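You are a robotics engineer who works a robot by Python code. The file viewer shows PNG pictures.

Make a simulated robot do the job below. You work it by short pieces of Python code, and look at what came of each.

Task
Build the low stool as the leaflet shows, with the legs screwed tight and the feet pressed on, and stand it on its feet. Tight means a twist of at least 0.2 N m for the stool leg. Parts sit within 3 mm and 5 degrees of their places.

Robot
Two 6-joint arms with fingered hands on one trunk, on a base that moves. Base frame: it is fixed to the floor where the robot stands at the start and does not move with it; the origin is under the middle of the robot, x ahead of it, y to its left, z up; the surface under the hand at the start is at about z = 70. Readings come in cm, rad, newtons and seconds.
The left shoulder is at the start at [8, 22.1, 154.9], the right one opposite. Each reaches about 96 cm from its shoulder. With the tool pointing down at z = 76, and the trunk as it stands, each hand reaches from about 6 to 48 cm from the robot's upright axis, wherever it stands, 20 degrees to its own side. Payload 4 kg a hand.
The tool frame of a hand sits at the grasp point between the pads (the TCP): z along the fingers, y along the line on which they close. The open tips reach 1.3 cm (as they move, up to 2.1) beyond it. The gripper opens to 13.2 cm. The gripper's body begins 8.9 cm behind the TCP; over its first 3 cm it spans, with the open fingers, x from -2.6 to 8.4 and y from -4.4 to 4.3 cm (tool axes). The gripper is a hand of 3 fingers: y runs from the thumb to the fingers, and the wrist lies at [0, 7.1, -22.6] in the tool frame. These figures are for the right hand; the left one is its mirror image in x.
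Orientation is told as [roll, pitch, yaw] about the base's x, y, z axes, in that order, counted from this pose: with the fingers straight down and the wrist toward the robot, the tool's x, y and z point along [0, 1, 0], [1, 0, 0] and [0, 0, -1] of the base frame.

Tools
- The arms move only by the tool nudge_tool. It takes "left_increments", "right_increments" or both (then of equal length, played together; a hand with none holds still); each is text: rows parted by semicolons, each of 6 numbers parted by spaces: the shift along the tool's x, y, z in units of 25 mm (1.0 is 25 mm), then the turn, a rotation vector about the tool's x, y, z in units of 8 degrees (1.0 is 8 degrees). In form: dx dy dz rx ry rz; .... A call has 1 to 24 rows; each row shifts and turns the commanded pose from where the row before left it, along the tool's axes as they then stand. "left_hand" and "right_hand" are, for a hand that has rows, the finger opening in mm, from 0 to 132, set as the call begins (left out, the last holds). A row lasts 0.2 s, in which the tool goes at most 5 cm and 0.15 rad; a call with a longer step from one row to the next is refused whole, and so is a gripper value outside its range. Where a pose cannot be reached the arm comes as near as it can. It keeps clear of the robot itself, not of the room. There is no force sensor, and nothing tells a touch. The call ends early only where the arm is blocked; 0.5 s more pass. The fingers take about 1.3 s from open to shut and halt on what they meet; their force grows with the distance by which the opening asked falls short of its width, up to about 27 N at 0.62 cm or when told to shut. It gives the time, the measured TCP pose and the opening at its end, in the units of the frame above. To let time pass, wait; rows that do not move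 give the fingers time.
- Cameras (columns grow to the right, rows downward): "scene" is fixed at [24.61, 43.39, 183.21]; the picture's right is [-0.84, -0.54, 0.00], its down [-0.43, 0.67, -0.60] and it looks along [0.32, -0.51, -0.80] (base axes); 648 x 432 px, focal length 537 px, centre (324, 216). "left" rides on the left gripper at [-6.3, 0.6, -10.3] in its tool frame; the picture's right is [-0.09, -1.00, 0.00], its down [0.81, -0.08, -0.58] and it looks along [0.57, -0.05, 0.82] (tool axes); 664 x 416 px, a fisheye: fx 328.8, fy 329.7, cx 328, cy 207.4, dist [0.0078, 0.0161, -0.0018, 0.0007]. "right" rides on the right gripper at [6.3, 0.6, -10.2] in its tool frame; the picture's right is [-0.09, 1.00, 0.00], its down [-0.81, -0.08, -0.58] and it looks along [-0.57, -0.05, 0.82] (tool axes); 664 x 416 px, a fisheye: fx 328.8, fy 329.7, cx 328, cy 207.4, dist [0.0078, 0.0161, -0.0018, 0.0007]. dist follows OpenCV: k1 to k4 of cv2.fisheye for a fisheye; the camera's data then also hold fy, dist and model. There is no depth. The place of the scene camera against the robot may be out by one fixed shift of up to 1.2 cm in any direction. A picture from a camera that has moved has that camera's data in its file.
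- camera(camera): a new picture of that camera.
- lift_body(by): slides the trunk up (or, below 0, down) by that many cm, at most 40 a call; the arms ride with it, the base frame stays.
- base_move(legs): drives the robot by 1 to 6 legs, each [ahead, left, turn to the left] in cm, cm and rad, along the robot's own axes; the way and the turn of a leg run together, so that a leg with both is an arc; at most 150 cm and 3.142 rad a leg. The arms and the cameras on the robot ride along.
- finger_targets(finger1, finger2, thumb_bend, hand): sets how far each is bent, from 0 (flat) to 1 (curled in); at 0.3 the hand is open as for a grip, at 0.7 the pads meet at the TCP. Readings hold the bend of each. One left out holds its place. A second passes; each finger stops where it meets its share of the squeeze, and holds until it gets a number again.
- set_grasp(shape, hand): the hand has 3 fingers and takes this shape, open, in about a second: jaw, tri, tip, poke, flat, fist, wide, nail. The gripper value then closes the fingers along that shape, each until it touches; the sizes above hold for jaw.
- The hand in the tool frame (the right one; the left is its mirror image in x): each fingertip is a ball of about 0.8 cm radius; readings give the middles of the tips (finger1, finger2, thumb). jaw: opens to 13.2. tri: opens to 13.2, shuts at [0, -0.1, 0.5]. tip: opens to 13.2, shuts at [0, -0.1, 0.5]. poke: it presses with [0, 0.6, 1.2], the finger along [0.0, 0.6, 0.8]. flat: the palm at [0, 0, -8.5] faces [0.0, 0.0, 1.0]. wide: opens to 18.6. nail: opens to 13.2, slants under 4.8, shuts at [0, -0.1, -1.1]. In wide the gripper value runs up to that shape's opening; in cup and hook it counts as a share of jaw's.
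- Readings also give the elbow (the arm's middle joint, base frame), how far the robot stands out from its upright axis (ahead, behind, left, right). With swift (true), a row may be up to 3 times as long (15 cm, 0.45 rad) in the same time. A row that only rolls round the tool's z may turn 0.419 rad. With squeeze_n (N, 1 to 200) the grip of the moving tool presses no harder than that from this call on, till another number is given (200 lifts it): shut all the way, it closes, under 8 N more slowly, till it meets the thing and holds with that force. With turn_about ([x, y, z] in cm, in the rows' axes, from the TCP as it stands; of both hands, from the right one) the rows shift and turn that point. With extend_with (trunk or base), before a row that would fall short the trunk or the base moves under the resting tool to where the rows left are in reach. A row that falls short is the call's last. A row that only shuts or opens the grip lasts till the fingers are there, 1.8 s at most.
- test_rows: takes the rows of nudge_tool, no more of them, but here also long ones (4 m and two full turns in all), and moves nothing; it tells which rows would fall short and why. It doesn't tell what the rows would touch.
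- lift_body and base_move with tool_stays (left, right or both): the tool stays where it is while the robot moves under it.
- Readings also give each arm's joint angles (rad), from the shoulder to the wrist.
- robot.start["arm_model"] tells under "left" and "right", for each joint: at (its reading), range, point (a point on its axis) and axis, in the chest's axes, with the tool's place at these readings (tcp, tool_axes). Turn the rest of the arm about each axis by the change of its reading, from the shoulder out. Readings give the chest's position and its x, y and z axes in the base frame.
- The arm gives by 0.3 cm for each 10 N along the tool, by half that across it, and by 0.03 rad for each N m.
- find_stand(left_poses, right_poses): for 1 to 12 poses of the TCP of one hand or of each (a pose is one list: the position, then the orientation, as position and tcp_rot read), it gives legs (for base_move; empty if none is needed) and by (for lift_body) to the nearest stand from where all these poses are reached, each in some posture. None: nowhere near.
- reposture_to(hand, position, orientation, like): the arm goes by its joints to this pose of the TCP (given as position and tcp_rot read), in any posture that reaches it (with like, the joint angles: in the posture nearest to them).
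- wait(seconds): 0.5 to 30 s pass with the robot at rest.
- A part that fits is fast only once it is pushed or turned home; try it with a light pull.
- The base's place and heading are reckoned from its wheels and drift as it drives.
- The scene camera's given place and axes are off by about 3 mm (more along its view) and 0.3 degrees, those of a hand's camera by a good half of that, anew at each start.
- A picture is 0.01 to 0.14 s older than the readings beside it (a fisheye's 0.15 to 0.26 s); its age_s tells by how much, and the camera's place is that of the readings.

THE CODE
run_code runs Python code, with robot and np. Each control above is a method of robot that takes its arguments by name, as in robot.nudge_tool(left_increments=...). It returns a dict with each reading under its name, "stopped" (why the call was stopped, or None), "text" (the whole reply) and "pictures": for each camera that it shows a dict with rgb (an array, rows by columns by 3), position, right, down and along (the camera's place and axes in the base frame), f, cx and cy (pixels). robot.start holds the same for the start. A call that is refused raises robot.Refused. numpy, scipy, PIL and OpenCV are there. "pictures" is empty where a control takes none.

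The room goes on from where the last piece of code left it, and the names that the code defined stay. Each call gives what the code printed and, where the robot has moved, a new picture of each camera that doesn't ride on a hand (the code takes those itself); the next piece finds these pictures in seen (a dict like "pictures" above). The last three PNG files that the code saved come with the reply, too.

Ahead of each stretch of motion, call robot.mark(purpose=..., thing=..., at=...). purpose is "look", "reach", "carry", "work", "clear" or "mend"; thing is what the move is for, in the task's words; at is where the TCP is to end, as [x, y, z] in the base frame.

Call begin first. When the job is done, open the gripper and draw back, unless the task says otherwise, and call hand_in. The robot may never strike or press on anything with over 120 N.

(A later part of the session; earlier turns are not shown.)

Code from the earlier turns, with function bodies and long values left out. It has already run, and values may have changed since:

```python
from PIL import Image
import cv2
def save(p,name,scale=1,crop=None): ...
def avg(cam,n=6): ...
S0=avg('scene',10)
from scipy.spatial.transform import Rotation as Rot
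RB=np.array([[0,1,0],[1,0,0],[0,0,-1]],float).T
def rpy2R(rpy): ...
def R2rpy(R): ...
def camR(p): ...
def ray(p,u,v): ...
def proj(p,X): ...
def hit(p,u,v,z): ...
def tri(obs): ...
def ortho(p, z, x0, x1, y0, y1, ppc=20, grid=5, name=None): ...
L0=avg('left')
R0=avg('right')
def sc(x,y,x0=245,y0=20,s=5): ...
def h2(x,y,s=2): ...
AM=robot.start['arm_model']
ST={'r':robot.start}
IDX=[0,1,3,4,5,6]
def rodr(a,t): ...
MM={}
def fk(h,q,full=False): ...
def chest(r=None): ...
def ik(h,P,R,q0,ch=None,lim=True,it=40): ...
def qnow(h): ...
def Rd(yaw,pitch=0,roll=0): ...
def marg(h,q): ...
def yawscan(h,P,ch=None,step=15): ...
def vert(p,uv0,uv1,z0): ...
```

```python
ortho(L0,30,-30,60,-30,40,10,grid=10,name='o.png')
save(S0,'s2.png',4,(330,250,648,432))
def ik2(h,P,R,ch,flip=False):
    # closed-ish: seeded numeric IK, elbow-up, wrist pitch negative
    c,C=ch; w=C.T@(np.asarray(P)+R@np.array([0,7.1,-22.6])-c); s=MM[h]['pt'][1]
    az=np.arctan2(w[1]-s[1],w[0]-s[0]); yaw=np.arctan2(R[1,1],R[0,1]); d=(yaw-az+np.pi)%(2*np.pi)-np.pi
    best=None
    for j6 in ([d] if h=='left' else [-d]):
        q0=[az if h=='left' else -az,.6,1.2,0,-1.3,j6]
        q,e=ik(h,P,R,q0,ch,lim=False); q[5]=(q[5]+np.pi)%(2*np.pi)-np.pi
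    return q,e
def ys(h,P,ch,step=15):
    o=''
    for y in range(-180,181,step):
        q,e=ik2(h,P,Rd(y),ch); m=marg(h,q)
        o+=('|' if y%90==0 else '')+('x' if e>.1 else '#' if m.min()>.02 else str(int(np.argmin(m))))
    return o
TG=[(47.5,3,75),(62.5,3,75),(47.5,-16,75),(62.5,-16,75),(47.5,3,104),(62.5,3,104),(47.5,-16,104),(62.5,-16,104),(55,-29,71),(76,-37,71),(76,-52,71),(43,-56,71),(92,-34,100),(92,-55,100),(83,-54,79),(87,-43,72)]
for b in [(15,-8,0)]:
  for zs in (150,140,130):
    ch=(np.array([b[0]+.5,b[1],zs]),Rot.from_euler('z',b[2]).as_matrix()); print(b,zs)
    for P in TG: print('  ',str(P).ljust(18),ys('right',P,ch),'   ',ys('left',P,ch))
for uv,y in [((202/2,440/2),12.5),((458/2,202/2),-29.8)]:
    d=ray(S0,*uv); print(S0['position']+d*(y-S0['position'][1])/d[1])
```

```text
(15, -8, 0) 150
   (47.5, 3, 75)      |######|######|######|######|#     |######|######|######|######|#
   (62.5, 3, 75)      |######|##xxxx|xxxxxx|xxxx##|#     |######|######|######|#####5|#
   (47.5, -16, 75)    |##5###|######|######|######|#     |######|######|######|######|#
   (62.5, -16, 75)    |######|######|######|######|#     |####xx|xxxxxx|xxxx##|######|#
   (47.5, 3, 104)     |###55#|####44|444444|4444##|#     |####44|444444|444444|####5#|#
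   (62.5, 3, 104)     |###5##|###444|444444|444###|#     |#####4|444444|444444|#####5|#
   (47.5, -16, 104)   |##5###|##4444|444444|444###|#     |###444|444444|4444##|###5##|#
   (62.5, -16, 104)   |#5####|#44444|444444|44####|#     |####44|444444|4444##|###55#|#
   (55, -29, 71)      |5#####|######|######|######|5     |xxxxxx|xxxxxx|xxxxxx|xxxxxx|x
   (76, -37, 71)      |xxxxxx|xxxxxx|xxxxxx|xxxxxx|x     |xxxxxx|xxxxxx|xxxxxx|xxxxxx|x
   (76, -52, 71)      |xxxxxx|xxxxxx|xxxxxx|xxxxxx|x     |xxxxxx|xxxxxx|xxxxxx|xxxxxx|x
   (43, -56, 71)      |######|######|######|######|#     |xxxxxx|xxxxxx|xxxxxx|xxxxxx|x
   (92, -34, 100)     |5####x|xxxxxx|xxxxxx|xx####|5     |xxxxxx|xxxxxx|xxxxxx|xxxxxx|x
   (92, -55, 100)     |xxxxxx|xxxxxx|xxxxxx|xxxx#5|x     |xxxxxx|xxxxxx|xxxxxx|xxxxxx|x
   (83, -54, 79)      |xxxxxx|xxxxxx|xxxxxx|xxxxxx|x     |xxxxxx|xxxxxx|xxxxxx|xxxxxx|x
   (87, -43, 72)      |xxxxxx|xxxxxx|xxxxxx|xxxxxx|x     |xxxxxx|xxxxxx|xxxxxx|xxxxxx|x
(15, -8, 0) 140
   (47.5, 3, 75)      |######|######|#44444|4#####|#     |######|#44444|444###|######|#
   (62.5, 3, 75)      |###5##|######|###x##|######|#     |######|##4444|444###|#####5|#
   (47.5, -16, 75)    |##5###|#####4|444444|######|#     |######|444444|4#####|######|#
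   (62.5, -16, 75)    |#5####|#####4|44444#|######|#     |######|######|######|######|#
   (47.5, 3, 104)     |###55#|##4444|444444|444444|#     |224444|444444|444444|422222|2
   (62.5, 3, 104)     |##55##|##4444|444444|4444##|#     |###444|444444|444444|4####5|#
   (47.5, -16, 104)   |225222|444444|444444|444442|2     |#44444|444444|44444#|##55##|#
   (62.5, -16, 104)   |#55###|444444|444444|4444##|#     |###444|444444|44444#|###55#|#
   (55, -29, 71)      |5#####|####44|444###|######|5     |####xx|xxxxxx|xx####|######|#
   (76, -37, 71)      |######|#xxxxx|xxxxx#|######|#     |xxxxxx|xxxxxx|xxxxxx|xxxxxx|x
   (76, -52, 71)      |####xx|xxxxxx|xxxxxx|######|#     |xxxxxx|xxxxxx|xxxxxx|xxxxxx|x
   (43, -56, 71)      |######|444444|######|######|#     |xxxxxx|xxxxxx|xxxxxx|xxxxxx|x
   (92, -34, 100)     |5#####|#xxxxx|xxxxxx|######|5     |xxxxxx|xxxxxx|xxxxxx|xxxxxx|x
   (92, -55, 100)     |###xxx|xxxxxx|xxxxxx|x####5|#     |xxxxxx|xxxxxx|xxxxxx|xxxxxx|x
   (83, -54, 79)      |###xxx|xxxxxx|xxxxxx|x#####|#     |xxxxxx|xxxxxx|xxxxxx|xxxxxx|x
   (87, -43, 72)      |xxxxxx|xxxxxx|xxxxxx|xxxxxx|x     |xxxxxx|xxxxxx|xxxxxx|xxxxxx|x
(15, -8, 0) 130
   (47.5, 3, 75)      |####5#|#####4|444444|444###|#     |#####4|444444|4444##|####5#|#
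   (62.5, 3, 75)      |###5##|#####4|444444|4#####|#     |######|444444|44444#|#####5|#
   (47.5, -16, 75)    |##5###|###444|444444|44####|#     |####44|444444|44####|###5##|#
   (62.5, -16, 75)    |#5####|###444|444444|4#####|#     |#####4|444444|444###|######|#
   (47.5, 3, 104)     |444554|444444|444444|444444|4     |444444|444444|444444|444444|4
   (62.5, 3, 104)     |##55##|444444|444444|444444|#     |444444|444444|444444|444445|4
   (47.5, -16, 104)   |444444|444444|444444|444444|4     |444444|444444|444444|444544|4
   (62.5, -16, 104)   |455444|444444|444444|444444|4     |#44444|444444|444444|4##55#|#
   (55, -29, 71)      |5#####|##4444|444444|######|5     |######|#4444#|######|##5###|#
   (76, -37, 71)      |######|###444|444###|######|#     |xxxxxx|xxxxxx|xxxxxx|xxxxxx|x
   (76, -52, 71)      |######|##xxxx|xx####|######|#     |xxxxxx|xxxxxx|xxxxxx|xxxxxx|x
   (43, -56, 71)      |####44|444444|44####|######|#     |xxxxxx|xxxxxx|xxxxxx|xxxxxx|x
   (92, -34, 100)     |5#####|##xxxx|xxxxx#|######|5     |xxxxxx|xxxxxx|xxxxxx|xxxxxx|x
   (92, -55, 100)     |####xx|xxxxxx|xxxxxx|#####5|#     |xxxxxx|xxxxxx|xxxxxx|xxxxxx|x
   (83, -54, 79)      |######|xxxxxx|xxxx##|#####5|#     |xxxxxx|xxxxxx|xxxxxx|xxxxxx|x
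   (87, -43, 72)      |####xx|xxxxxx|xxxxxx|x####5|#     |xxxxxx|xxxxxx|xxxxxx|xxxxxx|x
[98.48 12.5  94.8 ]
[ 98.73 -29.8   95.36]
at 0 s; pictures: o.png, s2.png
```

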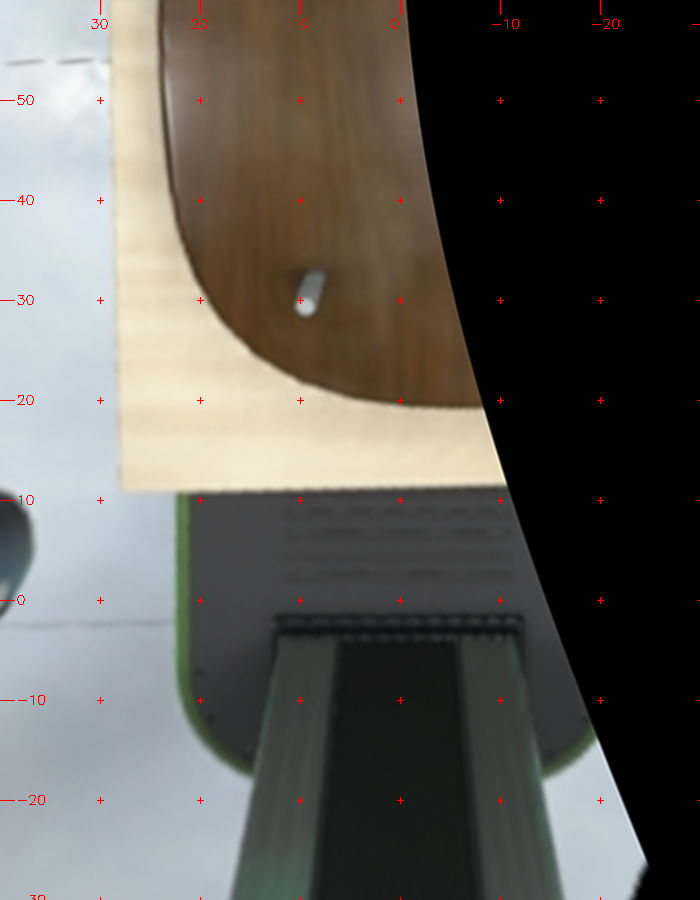

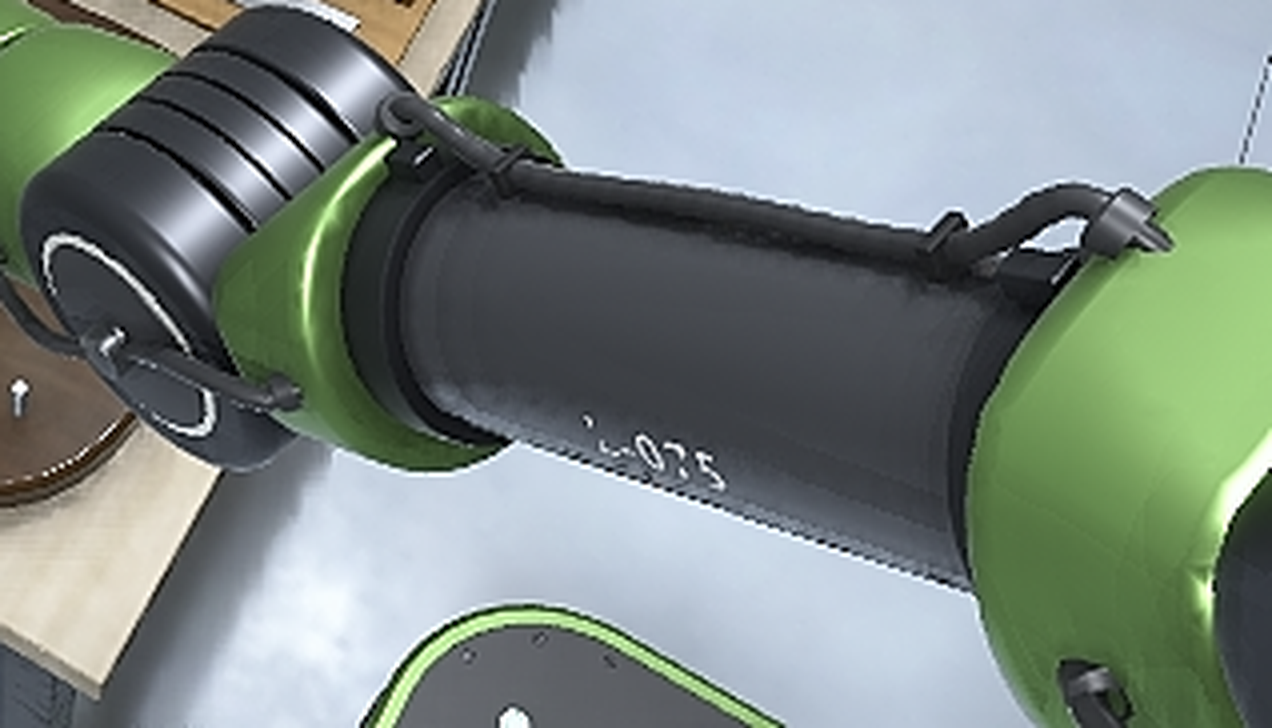

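```python
from scipy.spatial.transform import Slerp
from scipy.interpolate import PchipInterpolator
print('table2 corner',tri([(S0,998/2,304/2),(R0,*h2(437,607))]))
print('base front',hit(S0,330+540/4,250+605/4,20),hit(S0,330+370/4,250+715/4,20))
CMD={}
def meas(h,r=None):
    r=r or ST['r']; return np.array(r[h+'_position'],float),rpy2R(r[h+'_tcp_rot'])
for h in ('left','right'): CMD[h]=meas(h)
def ang(Ra,Rb): return np.linalg.norm(Rot.from_matrix(Ra.T@Rb).as_rotvec())
def sample(start,wps,v=3.5,w=.13,n=None,rnd=.25,ease=True):
    """poses along a polyline with rounded corners; v cm and w rad per row"""
    Ps=[np.array(start[0],float)]+[np.array(p,float) for p,R in wps]; Rs=[start[1]]+[R for p,R in wps]
    L=[max(np.linalg.norm(Ps[i+1]-Ps[i])/v,ang(Rs[i],Rs[i+1])/w,1e-3) for i in range(len(wps))]
    s=np.r_[0,np.cumsum(L)]; sl=Slerp(s,Rot.from_matrix(Rs)); Ps=np.array(Ps); T=s[-1]
    def at(u): return np.array([np.interp(u,s,Ps[:,k]) for k in range(3)]),sl(np.clip(u,0,T)).as_matrix()
    def pose(u):
        for i in range(1,len(wps)):
            d=min(rnd*2*min(L[i-1],L[i]),2.0,.5*min(L[i-1],L[i]))
            if d>0 and abs(u-s[i])<d:
                t=(u-s[i]+d)/(2*d); a=at(s[i]-d);b=at(s[i]);c=at(s[i]+d)
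                P=(1-t)**2*a[0]+2*t*(1-t)*b[0]+t*t*c[0]
                ra=Rot.from_matrix(b[1].T@a[1]).as_rotvec();rc=Rot.from_matrix(b[1].T@c[1]).as_rotvec()
                return P,b[1]@Rot.from_rotvec((1-t)**2*ra+t*t*rc).as_matrix()
        return at(u)
    if n is None: n=max(1,int(np.ceil(T+(1.2 if ease and T>1.5 else 0))))
    wt=np.ones(n)
    if ease and n>=3: wt[0]=.5; wt[-1]=.35
    us=np.cumsum(wt)/wt.sum()*T
    return [pose(u) for u in us]
def torows(start,poses):
    P,R=start; out=[]
    for p,r in poses:
        out.append(np.r_[R.T@(p-P)/2.5,np.degrees(Rot.from_matrix(R.T@r).as_rotvec())/8]); P,R=p,r
    return '; '.join(' '.join('%.5f'%x for x in row) for row in out)
def simq(h,poses,q=None,ch=None,verbose=True):
    q=qnow(h) if q is None else q; worst=(9,None);me=0;mj=0
    for i,(p,R) in enumerate(poses):
        q1,e=ik(h,p,R,q,ch,lim=False); m=marg(h,q1); mj=max(mj,np.abs(q1-q).max()); q=q1; me=max(me,e)
        if m.min()<worst[0]: worst=(round(float(m.min()),3),'row',i,'joint',int(np.argmin(m)))
    if verbose: print(h,len(poses),'rows; err %.2f'%me,'margin',worst,'max dq %.2f'%mj,'q',q)
    return q,me,worst[0]
def upd(r):
    ST['r']=r
    if r.get('stopped'): print('STOPPED:',r['stopped'])
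    return r
def stat(h):
    p,R=meas(h); r=ST['r']
    print(h,'t=%.1f'%r['clock'],p,np.degrees(R2rpy(R)),'w',r[h+'_width'],'| meas-cmd',p-CMD[h][0],np.degrees(Rot.from_matrix(R@CMD[h][1].T).as_rotvec()),'chest',r['chest position'])
def play(left=None,right=None,lw=None,rw=None,quiet=False,**kw):
    D={h:list(p) for h,p in (('left',left),('right',right)) if p is not None}
    n=max(len(p) for p in D.values())
    for h in D: D[h]+= [D[h][-1]]*(n-len(D[h]))
    k=int(np.ceil(n/24)); sz=int(np.ceil(n/k))
    for a in range(0,n,sz):
        args=dict(kw)
        for h in D: args[h+'_increments']=torows(CMD[h],D[h][a:a+sz])
        if a==0 and lw is not None: args['left_hand']=lw
        if a==0 and rw is not None: args['right_hand']=rw
        r=upd(robot.nudge_tool(**args))
        for h in D: CMD[h]=D[h][a:a+sz][-1]
        if r.get('stopped'): print(r['text']); break
    if not quiet:
        for h in D: stat(h)
    return r
def test(h,poses):
    r=robot.test_rows(**{h+'_increments':torows(CMD[h],poses[:24])}); print(r['text'])
CAMT={'left':(np.array([-6.3,.6,-10.3]),np.array([[-.09,-1,0],[.81,-.08,-.58],[.57,-.05,.82]])),'right':(np.array([6.3,.6,-10.2]),np.array([[-.09,1,0],[-.81,-.08,-.58],[-.57,-.05,.82]]))}
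for h,p in (('left',L0),('right',R0)):
    P,R=meas(h); CAMT[h]=(R.T@(p['position']-P),camR(p)@R); print(CAMT[h])
def campose(h,pos,along,right):
    a=np.array(along,float);a/=np.linalg.norm(a); r=np.array(right,float); r-=a*(r@a); r/=np.linalg.norm(r)
    M=np.array([r,np.cross(a,r),a]); R=M.T@CAMT[h][1]; return np.array(pos)-R@CAMT[h][0],R
LOOK=campose('left',(70,-7.5,99),(.84,0,-.54),(-.54,0,-.84)); print(LOOK[0],np.degrees(R2rpy(LOOK[1])))
pl=sample(CMD['left'],[(LOOK[0]-[20,-24,-10],LOOK[1])],n=14)
pr=sample(CMD['right'],[((50,-29,99),Rd(90))],n=14)
simq('left',pl);simq('right',pr)
test('left',pl);test('right',pr)
```

```text
table2 corner (array([ 38.3 , -60.88,  84.77]), [2.23, 6.68])
base front [ 17.23 -24.3   20.  ] [ 24.5  -10.17  20.  ]
(array([ -6.26,   0.51, -10.38]), array([[-0.09, -1.  , -0.  ],
       [ 0.81, -0.08, -0.58],
       [ 0.57, -0.05,  0.82]]))
(array([  6.28,   0.43, -10.19]), array([[-0.09,  1.  , -0.  ],
       [-0.81, -0.07, -0.57],
       [-0.57, -0.05,  0.82]]))
[80.22 -8.34 92.52] [-27.62 -60.07  -8.79]
left 14 rows; err 0.00 margin (0.009, 'row', 2, 'joint', 4) max dq 0.20 q [ 0.15  0.06  1.64  0.43 -1.55 -0.66]
right 14 rows; err 0.01 margin (-0.012, 'row', 2, 'joint', 4) max dq 0.10 q [-0.01  0.11  1.68 -0.71 -1.74 -1.71]
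every row is in reach
left fingertips at the last pose, as now bent (base frame): [[63.3, 14.0, 109.1], [64.6, 15.9, 108.5], [56.6, 16.1, 95.9]]
right hand would fall short: row 2 (row 2: joint 5 at its end (1 is at the shoulder); short by 1.0 cm and 0.052 rad; another posture of the arm reaches the last pose; with extend_with the robot looks for a place from which the rows are in reach)
right fingertips at the last pose, as now bent (base frame): [[48.5, -21.5, 98.5], [50.9, -21.5, 98.5], [49.7, -36.4, 98.7]]
at 0 s; pictures: scene
```

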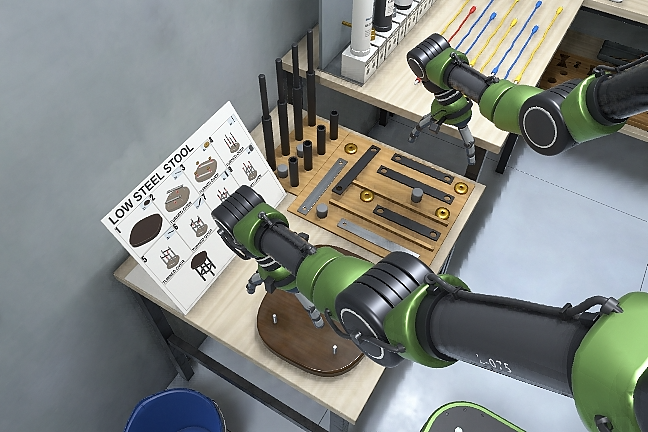

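```python
pr=sample(CMD['right'],[((47,-40,88),Rd(35)),((49,-29,87),Rd(90))],n=15)
pl=sample(CMD['left'],[(LOOK[0]-[20,-24,-10],LOOK[1])],n=15)
q,e,m=simq('right',pr);simq('left',pl)
rt=robot.test_rows(right_increments=torows(CMD['right'],pr),left_increments=torows(CMD['left'],pl)); print(rt['text'])
if rt['text'].startswith('every row'):
    robot.mark(purpose='reach',thing='first steel bar, with the other hand toward the leaflet',at=[49,-29,87])
    r=play(left=pl,right=pr)
    print(r['text']); print(r['pictures'].keys())
    R1=avg('right');save(R1,'r.png',2); S1=avg('scene'); save(S1,'s.png',2); L1=avg('left'); save(L1,'l.png',2)
```

```text
right 15 rows; err 0.01 margin (0.013, 'row', 0, 'joint', 4) max dq 0.08 q [-0.01  0.1   1.33 -0.7  -1.47 -1.48]
left 15 rows; err 0.00 margin (0.008, 'row', 2, 'joint', 4) max dq 0.19 q [ 0.15  0.06  1.64  0.43 -1.55 -0.66]
every row is in reach
left fingertips at the last pose, as now bent (base frame): [[63.3, 14.0, 109.1], [64.6, 15.9, 108.5], [56.6, 16.1, 95.9]]
right fingertips at the last pose, as now bent (base frame): [[47.5, -21.5, 86.5], [49.9, -21.5, 86.5], [48.7, -36.4, 86.6]]
left t=4.4 [ 59.89  15.85 102.64] [-27.79 -60.33  -8.48] w 13.18 | meas-cmd [-0.33  0.19  0.12] [-0.12 -0.25  0.16] chest [0.39, 0.04, 154.94]
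right t=4.4 [ 48.93 -28.93  86.96] [-0.17 -0.17 89.9 ] w 13.2 | meas-cmd [-0.07  0.07 -0.04] [ 0.17 -0.17 -0.1 ] chest [0.39, 0.04, 154.94]
clock: 4.4
left_position: [59.89, 15.85, 102.64]
left_tcp_rot: [-0.485, -1.053, -0.148]
left_width: 13.18
left_shape: jaw
left_bend: [0.3, 0.3, 0.3]
left_fingertips: [[-1.21, 7.45, 0.51], [1.21, 7.4, 0.47], [0.06, -7.5, 0.38]]
left_joint angles: [0.155, 0.049, 0.0, 1.662, 0.436, -1.545, -0.661]
left_elbow: [13.43, 23.15, 117.56]
right_position: [48.93, -28.93, 86.96]
right_tcp_rot: [-0.003, -0.003, 1.569]
right_width: 13.2
right_shape: jaw
right_bend: [0.3, 0.3, 0.3]
right_fingertips: [[1.18, 7.38, 0.52], [-1.2, 7.41, 0.51], [-0.06, -7.46, 0.41]]
right_joint angles: [-0.005, 0.091, 0.0, 1.347, -0.7, -1.468, -1.478]
right_elbow: [15.25, -22.12, 117.87]
left joints allow a turn about the tool's z of: [1.92, -3.84]
right joints allow a turn about the tool's z of: [1.222, -1.222]
trunk travel left (down, up): [-80.2, 3.8]
robot x, y, heading: [0.08, -0.16, -0.006]
stands out: [65.9, 29.0, 34.0, 37.5]
chest position: [0.39, 0.04, 154.94]
chest axes: [[1.0, 0.0, -0.0021], [0.0, 1.0, 0.0], [0.0021, 0.0, 1.0]]
dict_keys([])
at 4 s; pictures: scene, r.png, s.png, l.png
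```

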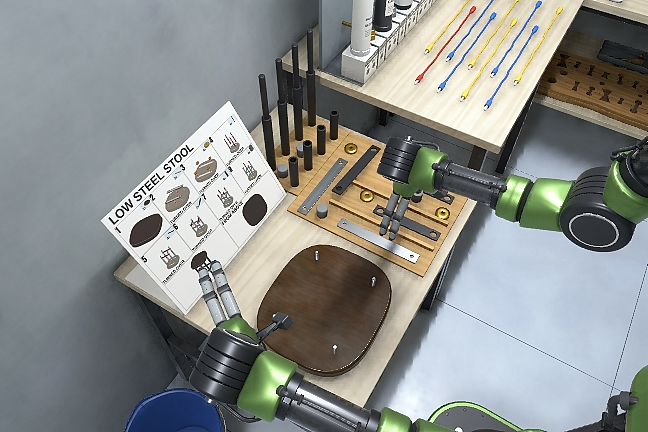

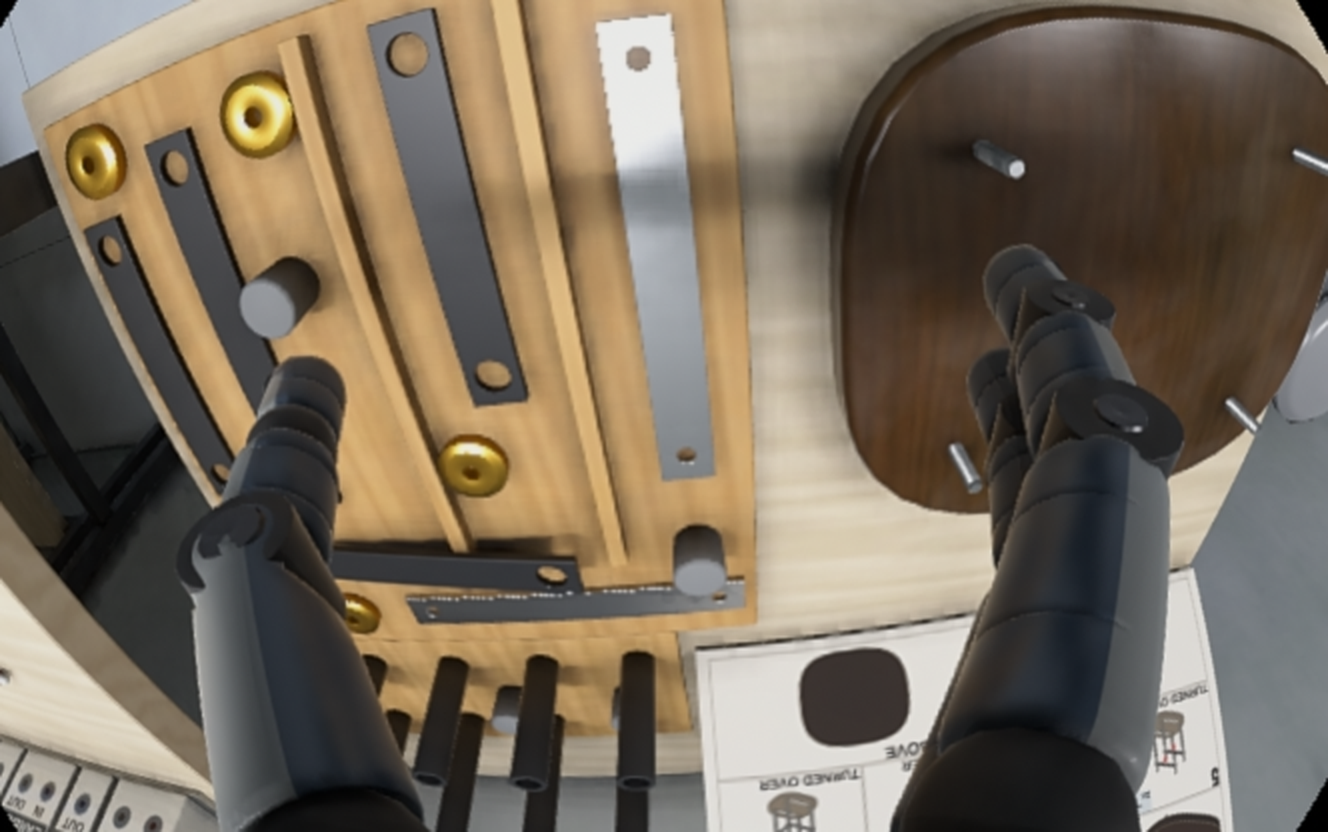

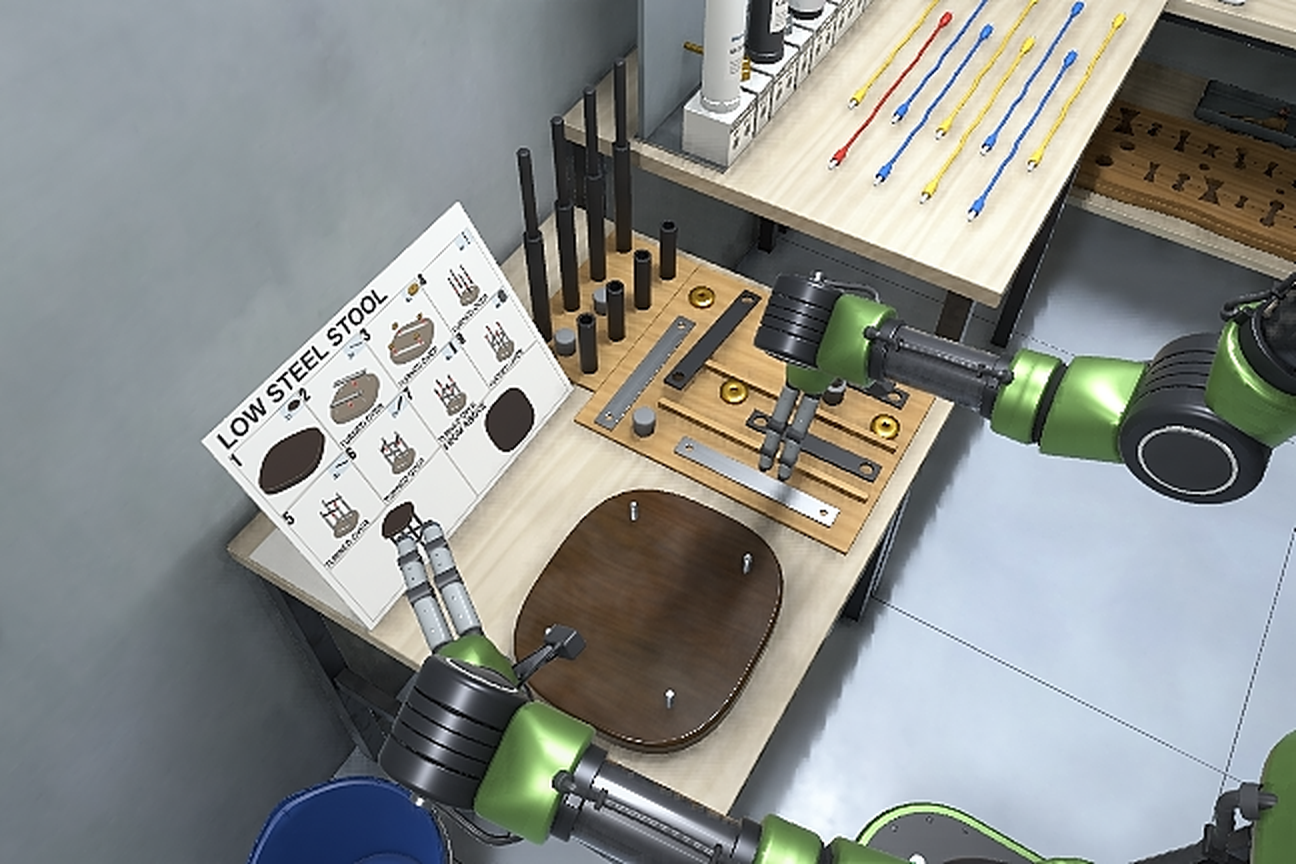

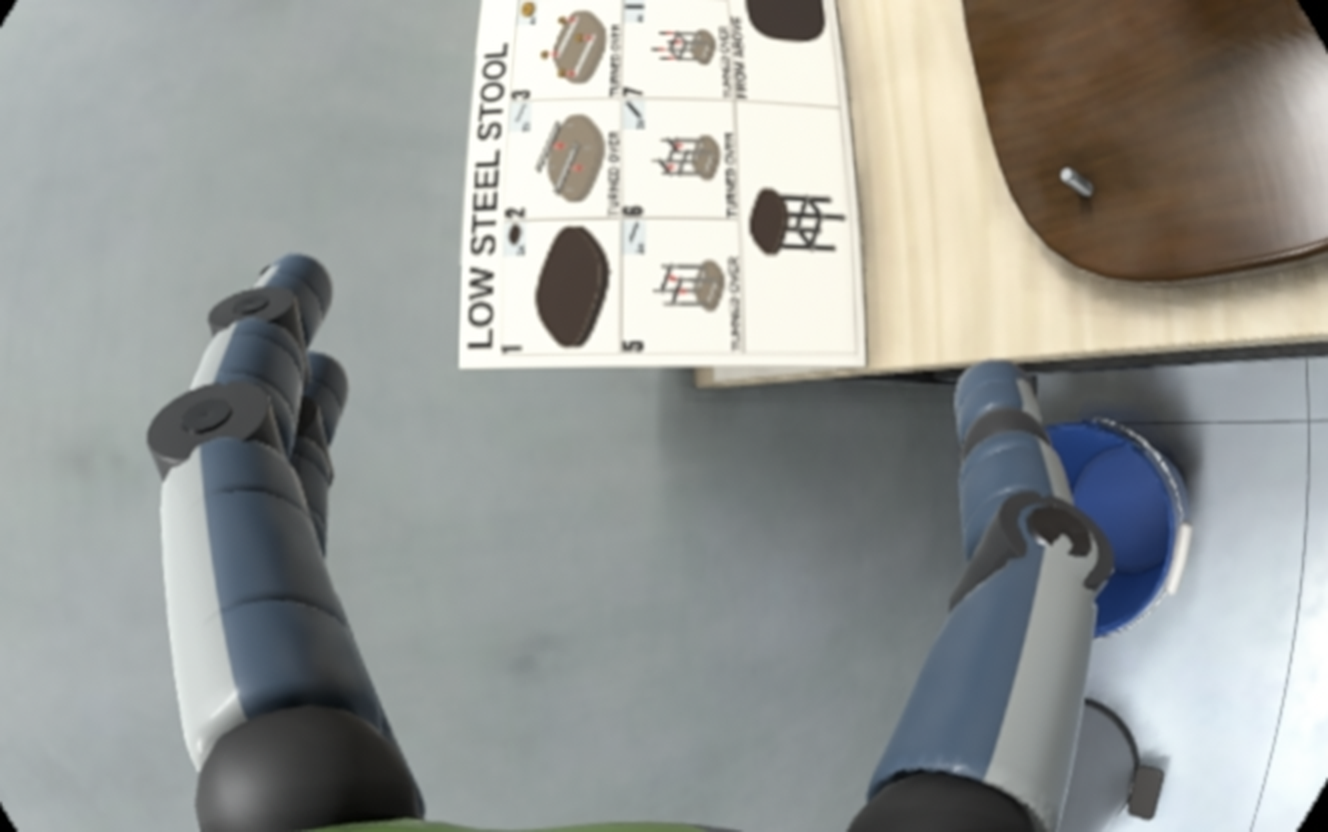

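```python
print('table leg foot',hit(S1,857/2,616/2,0))
def snap(h,n=4):
    p=avg(h,n)
    if h!='scene': p['tool']=meas(h); p['hand']=h; p['tips']=np.array(ST['r'][h+'_fingertips'])
    p['stand']=STAND[0]; return p
STAND=[0]
for p,h,r_ in ((L0,'left',robot.start),(R0,'right',robot.start),(L1,'left',ST['r']),(R1,'right',ST['r'])):
    p['tool']=meas(h,r_);p['hand']=h;p['stand']=0;p['tips']=np.array(r_[h+'_fingertips'])
robot.mark(purpose='reach',thing='working stand for the stool parts and the leaflet',at=[49,-29,87])
r=upd(robot.base_move(legs=[[20,-23.8,0]],tool_stays='right')); print(r['text'])
STAND[0]=1
for h in ('left','right'): stat(h)
L2=snap('left');R2=snap('right')
Image.fromarray(np.rot90(L2['rgb'],-1)).resize((416*3,664*3),Image.LANCZOS).crop((0,500,1248,1700)).save('l.png'); save(R2,'r.png',2)
```

```text
table leg foot [ 42.13 -57.75   0.  ]
clock: 11.6
left_position: [79.78, -8.73, 102.66]
left_tcp_rot: [-0.487, -1.053, -0.15]
left_width: 13.18
left_shape: jaw
left_bend: [0.3, 0.3, 0.3]
left_fingertips: [[-1.21, 7.45, 0.51], [1.21, 7.4, 0.47], [0.06, -7.5, 0.38]]
left_joint angles: [0.154, 0.051, 0.0, 1.66, 0.436, -1.545, -0.66]
left_elbow: [33.36, -1.34, 117.87]
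right_position: [48.7, -29.62, 86.98]
right_tcp_rot: [-0.003, -0.001, 1.568]
right_width: 13.2
right_shape: jaw
right_bend: [0.3, 0.3, 0.3]
right_fingertips: [[1.18, 7.38, 0.52], [-1.2, 7.41, 0.51], [-0.06, -7.46, 0.41]]
right_joint angles: [-0.86, -0.152, 0.0, 1.607, -0.475, -1.974, -0.78]
right_elbow: [26.45, -48.03, 117.21]
trunk travel left (down, up): [-80.2, 3.8]
robot x, y, heading: [19.6, -24.82, -0.007]
stands out: [65.9, 29.0, 34.0, 32.1]
chest position: [20.18, -24.37, 154.92]
chest axes: [[1.0, -0.0012, -0.0017], [0.0012, 1.0, -0.0003], [0.0017, 0.0003, 1.0]]
left t=11.6 [ 79.78  -8.73 102.66] [-27.9  -60.33  -8.59] w 13.18 | meas-cmd [ 19.56 -24.39   0.14] [-0.18 -0.24 -0.05] chest [20.18, -24.37, 154.92]
right t=11.6 [ 48.7  -29.62  86.98] [-0.17 -0.06 89.84] w 13.2 | meas-cmd [-0.3  -0.62 -0.02] [ 0.06 -0.17 -0.16] chest [20.18, -24.37, 154.92]
at 12 s; pictures: scene, l.png, r.png
```

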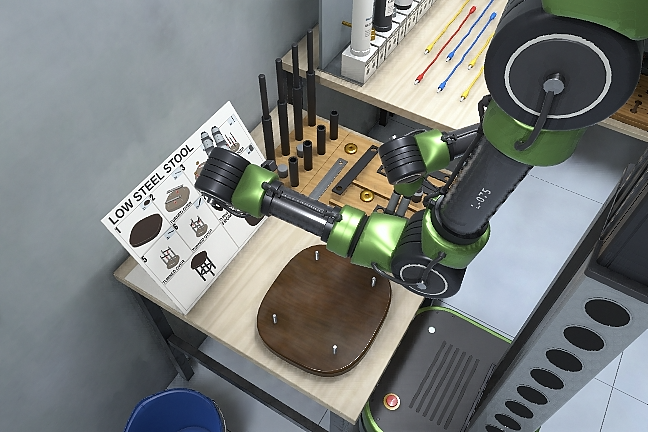

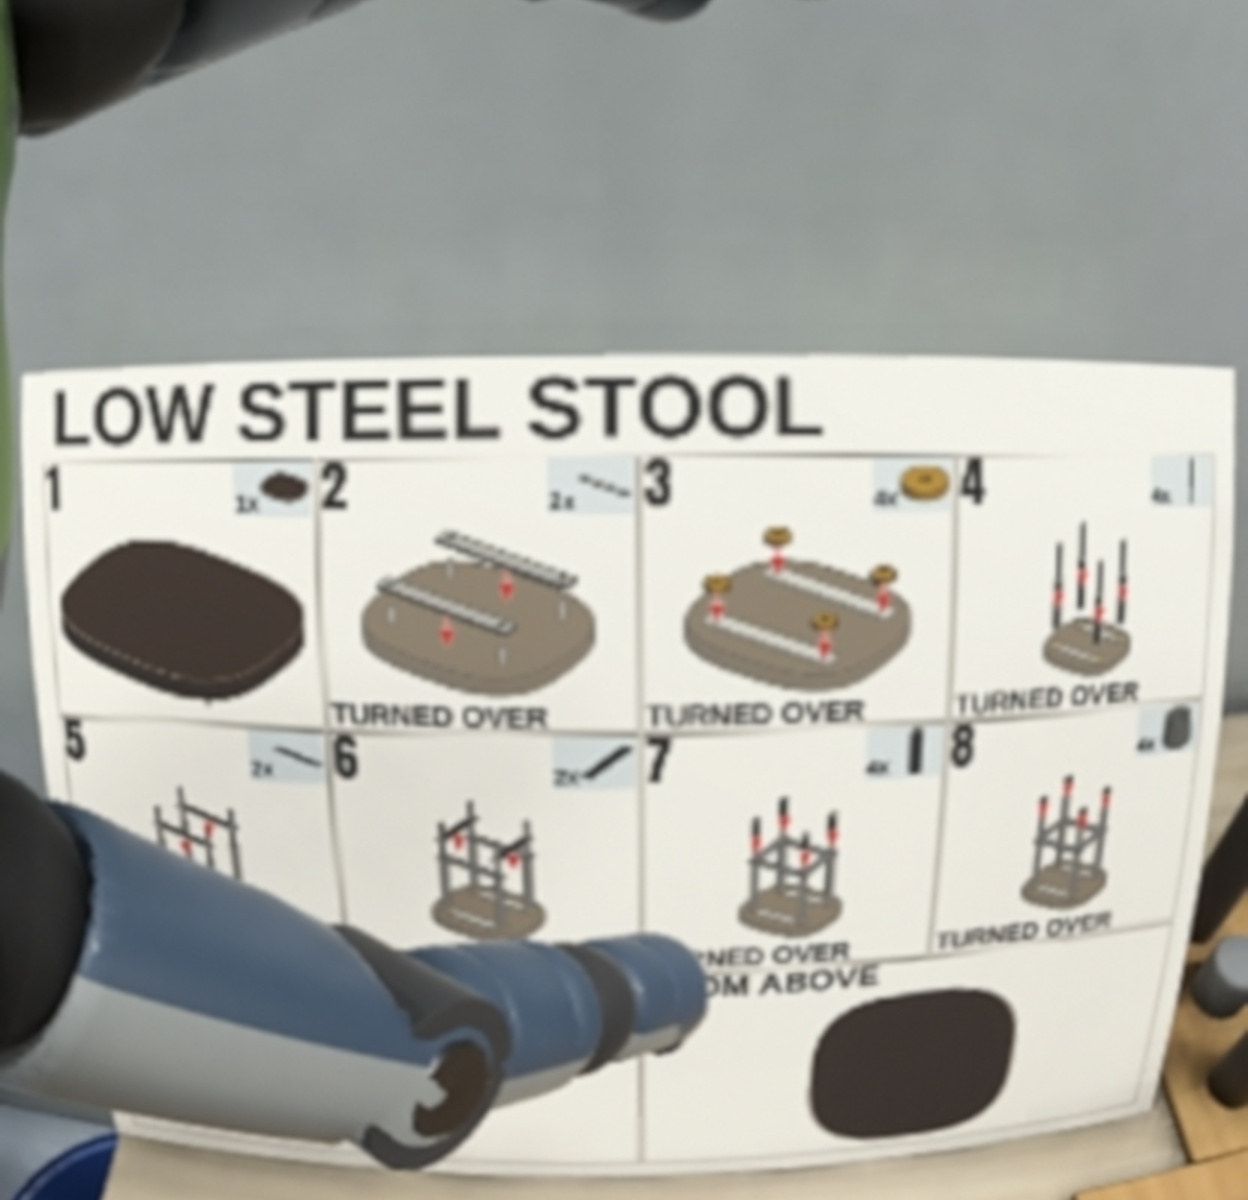

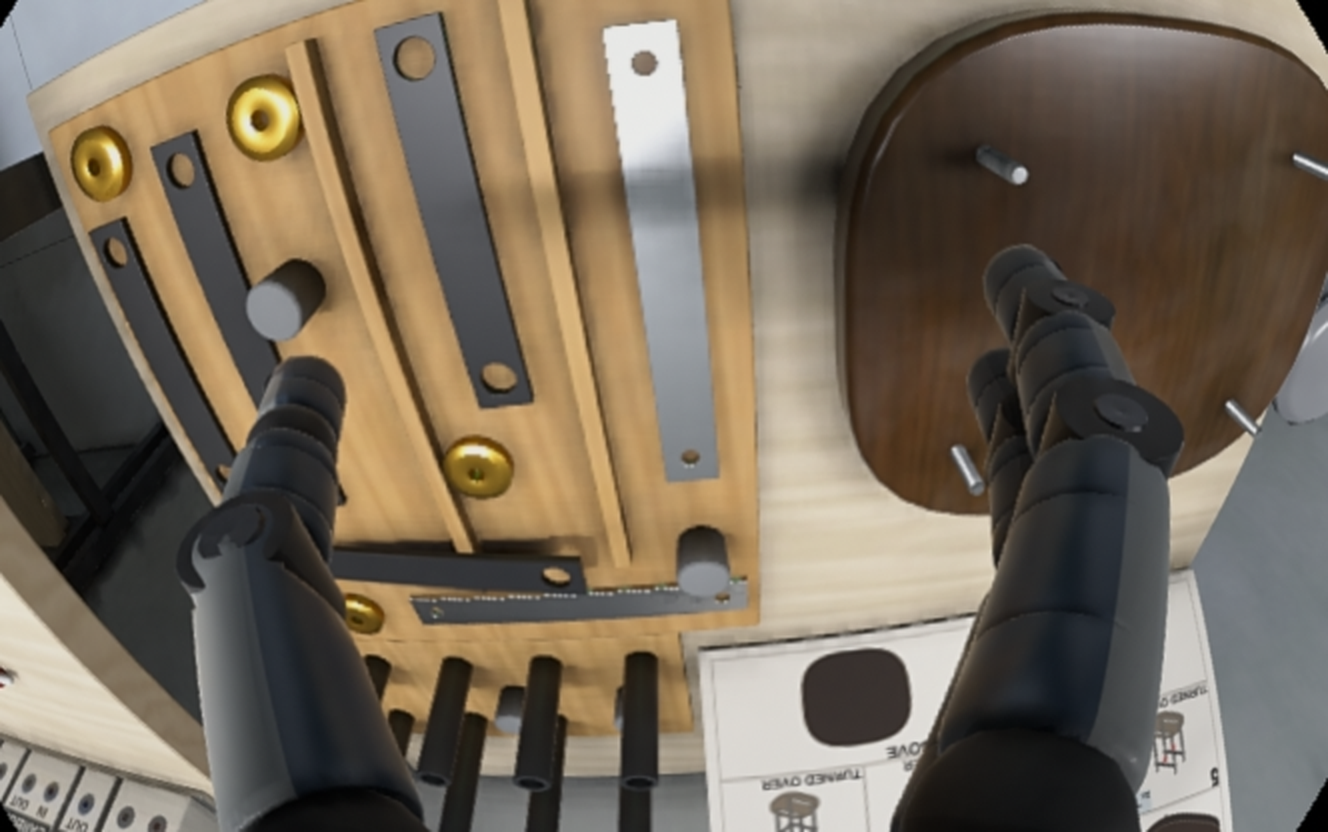

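```python
L2=snap('left',12)
def plane(p,O,U,V,w,hh,ppc):
    a=(np.arange(int(w*ppc))+.5)/ppc;b=(np.arange(int(hh*ppc))+.5)/ppc
    X=np.array(O)+a[None,:,None]*np.array(U)+b[:,None,None]*np.array(V); uv=proj(p,X).astype(np.float32)
    return cv2.remap(p['rgb'],uv[...,0],uv[...,1],cv2.INTER_LANCZOS4)
V=np.array([-16,0,-25])/29.7
im=plane(L2,np.array([98.5,13,95])+V*3,[0,-1,0],V,44,19,36).astype(float)
im=np.clip(im+1.5*(im-cv2.GaussianBlur(im,(0,0),4)),0,255).astype(np.uint8); save(im,'l.png')
R2=snap('right',8)
ortho(R2,70.5,35,92,-62,8,22,name='o.png')
```

```text
at 12 s; pictures: l.png, o.png
```

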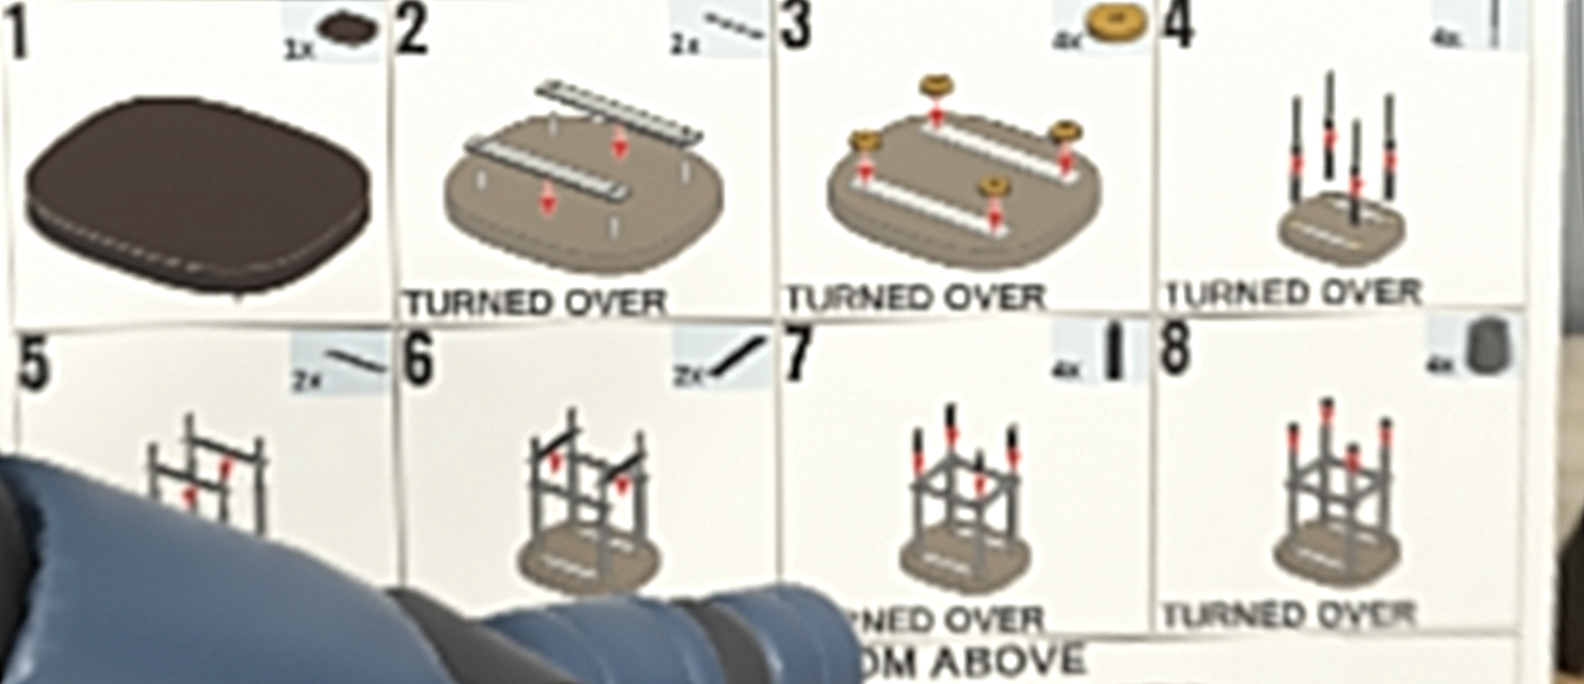

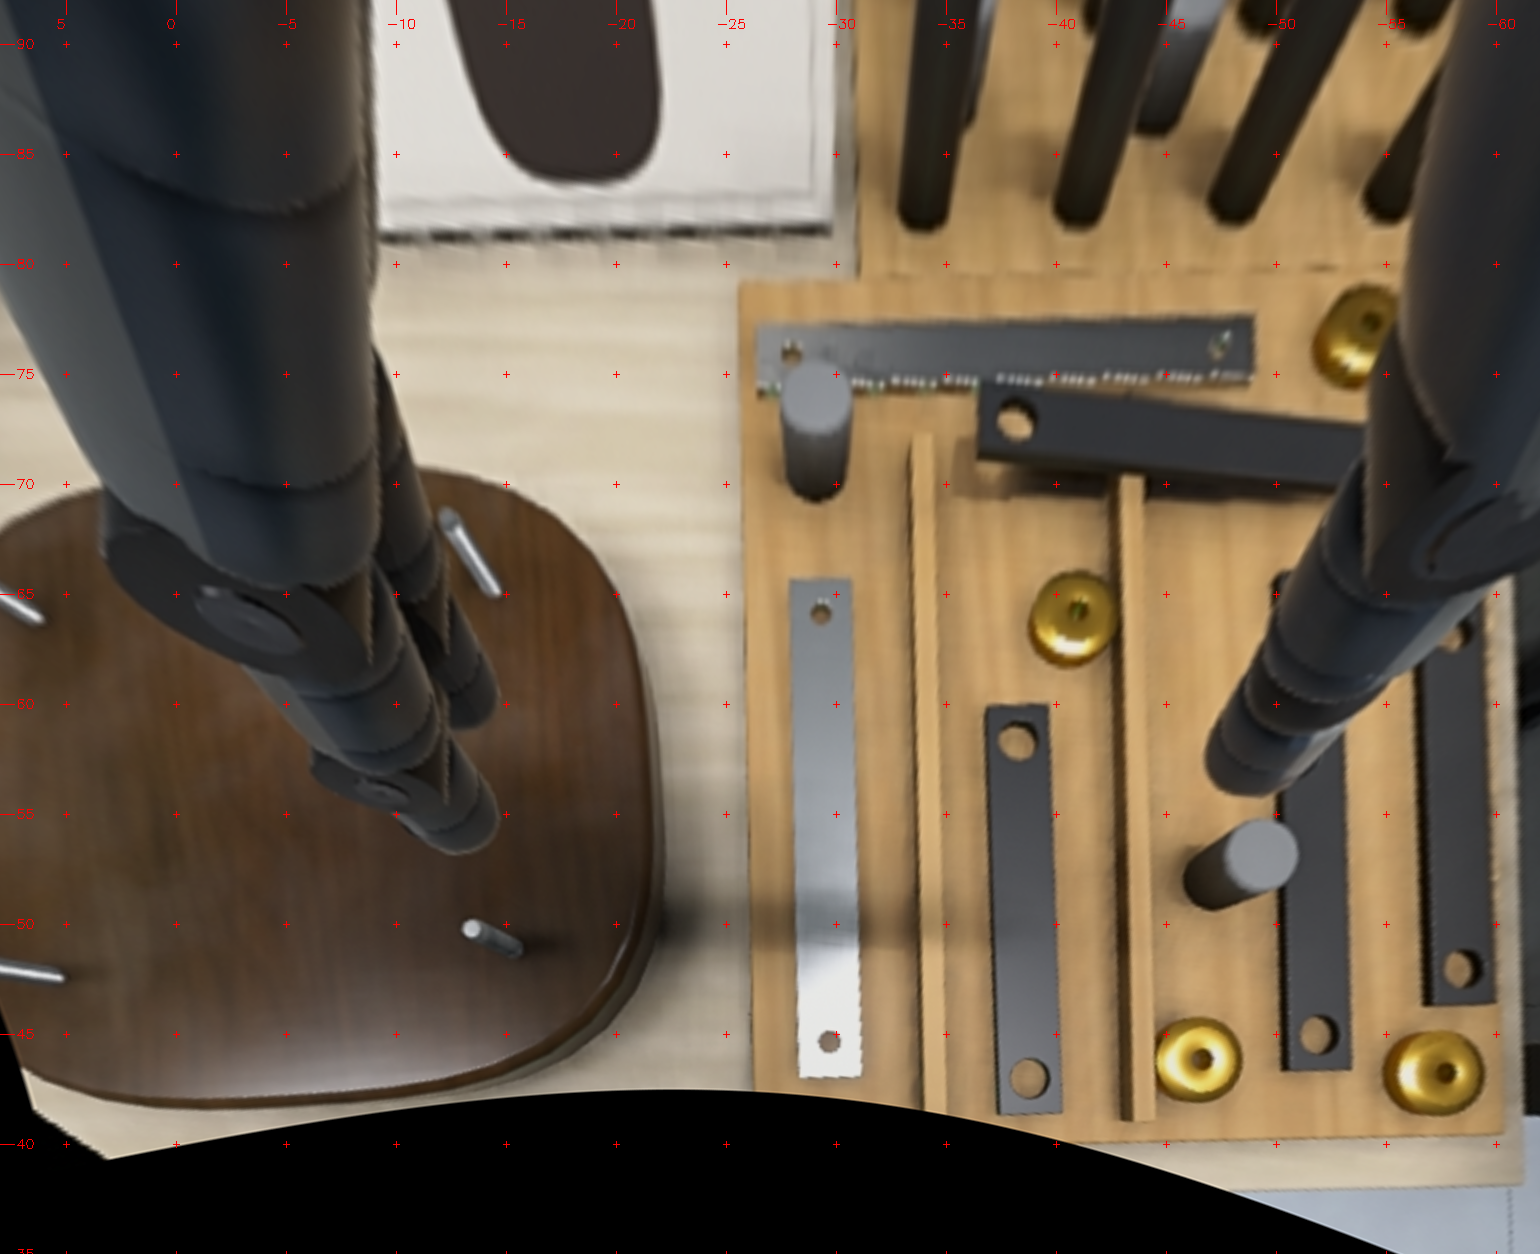

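```python
from scipy.ndimage import map_coordinates, label
def patch(p,X,half=1.5,ppc=60):
    n=int(2*half*ppc); a=(np.arange(n)+.5)/ppc-half
    G=np.stack([X[0]-a[:,None]+0*a[None],X[1]-a[None]+0*a[:,None],np.full((n,n),X[2])],-1)
    uv=proj(p,G).astype(np.float32)
    return cv2.remap(p['rgb'],uv[...,0],uv[...,1],cv2.INTER_CUBIC),G
def blob(p,uv,z,r,feat=lambda im:im[...,0]-im[...,2]):
    X=hit(p,*uv,z)
    for it in range(3):
        im,G=patch(p,X,r*1.5,40/r); f=feat(im.astype(float)); d=np.linalg.norm((G-X)[...,:2],axis=-1)
        a=np.median(f[d<.4*r]); b=np.median(f[(d>1.25*r)&(d<1.45*r)])
        w=np.clip(((f-b)/(a-b)-.5)*4+.5,0,1)*(d<1.4*r)
        X=(G*w[...,None]).sum((0,1))/w.sum()
    return proj(p,X),np.sqrt(w.sum()/np.pi)*r/40
def montage(items,name,half=14,z=8,cols=7):
    tiles=[]
    for lab,p,uv in items:
        uv=np.atleast_2d(uv); c=uv[0]; n=2*half*z
        M=np.array([[1/z,0,c[0]-(n/2-.5)/z],[0,1/z,c[1]-(n/2-.5)/z]])
        t=cv2.warpAffine(p['rgb'],M,(n,n),flags=cv2.INTER_CUBIC|cv2.WARP_INVERSE_MAP)
        for k,q in enumerate(uv):
            x,y=(q-c)*z+n/2-.5
            if k==0: cv2.drawMarker(t,(int(round(x)),int(round(y))),(255,0,0),0,9,1)
            else: cv2.circle(t,(int(round(x)),int(round(y))),1,(0,255,0),-1)
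        cv2.putText(t,lab,(2,12),0,.45,(0,255,255),1); cv2.rectangle(t,(0,0),(n-1,n-1),(255,255,255),1); tiles.append(t)
    cols=min(cols,len(tiles))
    while len(tiles)%cols: tiles.append(np.zeros_like(tiles[0]))
    save(np.vstack([np.hstack(tiles[i:i+cols]) for i in range(0,len(tiles),cols)]),name)
S0['stand']=S1['stand']=0
PIC=dict(S0=S0,S1=S1,R0=R0,R1=R1,R2=R2,L0=L0,L1=L1,L2=L2)
OBS={}
def addblob(n,k,uv,z,r):
    u,rr=blob(PIC[k],uv,z,r); OBS[(n,k)]=u; print(n,k,u,'r=%.2f'%rr)
H={'A1':dict(S1=(824/2,511/2),R1=h2(638,58),R2=h2(645,62)),'A2':dict(S1=(689/2,447/2),R1=h2(686,455),R2=h2(690,457)),
   'B1':dict(R0=h2(1157,128))}
for n in H:
    for k in H[n]: addblob(n,k,H[n][k],70.5,.5)
H={'C1':dict(S0=sc(943,1071),R1=h2(408,53),R2=h2(415,57)),'C2':dict(S0=sc(677,951),R1=h2(494,374),R2=h2(500,377)),
   'D1':dict(S0=sc(1012,892),R0=h2(581,220),R1=h2(175,167),R2=h2(182,170)),'D2':dict(S0=sc(692,752),R0=h2(965,191)),
   'E1':dict(S0=sc(1010,793),R0=h2(655,331),R1=h2(110,249),R2=h2(116,251)),'E2':dict(S0=sc(765,690),R0=h2(934,306))}
for n in H:
    for k in H[n]: addblob(n,k,H[n][k],70.5,.85)
M={'s1':dict(S1=(747/2-.5,556/2-.5),R1=h2(1017,168),R2=h2(1019,175)),   # near right
   's2':dict(S1=(633/2-.5,504/2-.5),R1=h2(976,487),R2=h2(977,489)),     # far right
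   's3':dict(S1=sc(525,583,230,230),L0=h2(895,130)),   # near left
   's4':dict(S1=sc(222,428,230,230),L0=h2(517,113),L1=h2(1070,177)),
   't2':dict(S1=(998/2,304/2),R0=h2(437,607)),
   'tc':dict(S0=sc(1205,828),R0=h2(497,401),R1=h2(23,90),R2=h2(28,92)),
   'yc':dict(S0=sc(1147,828),R0=h2(527,379),R1=h2(44,129),R2=h2(50,131)),
   'yd':dict(S1=sc(211,951),R1=h2(757,623),R2=h2(760,624)),
   'f1':dict(S0=sc(862,860),R0=h2(728,124),R1=h2(267,312),R2=h2(273,314)),
   'f2':dict(S0=sc(386,938),R1=h2(700,577),R2=h2(704,578)),
   'v1':dict(S0=sc(241,696),R1=h2(637,781),R2=h2(640,781)),
   'v2':dict(S0=sc(313,614),R1=h2(527,782),R2=h2(530,782)),
   'v3':dict(S0=sc(381,538),R1=h2(429,778),R2=h2(434,779),R0=h2(1316,340)),
   'lc':dict(S1=(372/2,628/2),L0=h2(220,257),L1=h2(864,365),R1=h2(1193,567),R2=h2(1194,569))}
for n in M:
    for k in M[n]: OBS[(n,k)]=np.array(M[n][k])
it=[(n+' '+k,PIC[k],u) for (n,k),u in OBS.items()]
montage(it[:35],'m1.png',half=13,z=8);montage(it[35:],'m2.png',half=13,z=8)
```

```text
A1 S1 [411.14 256.3 ] r=0.36
A1 R1 [318.84  28.81] r=0.46
A1 R2 [321.72  31.04] r=0.44
A2 S1 [344.22 223.94] r=0.40
A2 R1 [342.68 226.69] r=0.42
A2 R2 [344.84 227.76] r=0.42
B1 R0 [577.37  63.54] r=0.41
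C1 S0 [432.82 234.22] r=0.68
C1 R1 [203.84  26.73] r=0.83
C1 R2 [207.39  28.73] r=0.83
C2 S0 [379.78 210.5 ] r=0.69
C2 R1 [246.32 186.73] r=0.79
C2 R2 [249.09 187.92] r=0.79
D1 S0 [446.75 197.89] r=0.67
D1 R0 [290.44 109.78] r=0.85
D1 R1 [87.91 83.14] r=0.75
D1 R2 [91.01 84.44] r=0.74
D2 S0 [383.55 170.47] r=0.69
D2 R0 [481.51  95.46] r=0.80
E1 S0 [446.76 178.38] r=0.68
E1 R0 [327.29 165.15] r=0.81
E1 R1 [ 55.67 124.5 ] r=0.68
E1 R2 [ 58.35 125.48] r=0.70
E2 S0 [397.53 157.93] r=0.64
E2 R0 [466.22 152.42] r=0.79
at 12 s; pictures: m1.png, m2.png
```

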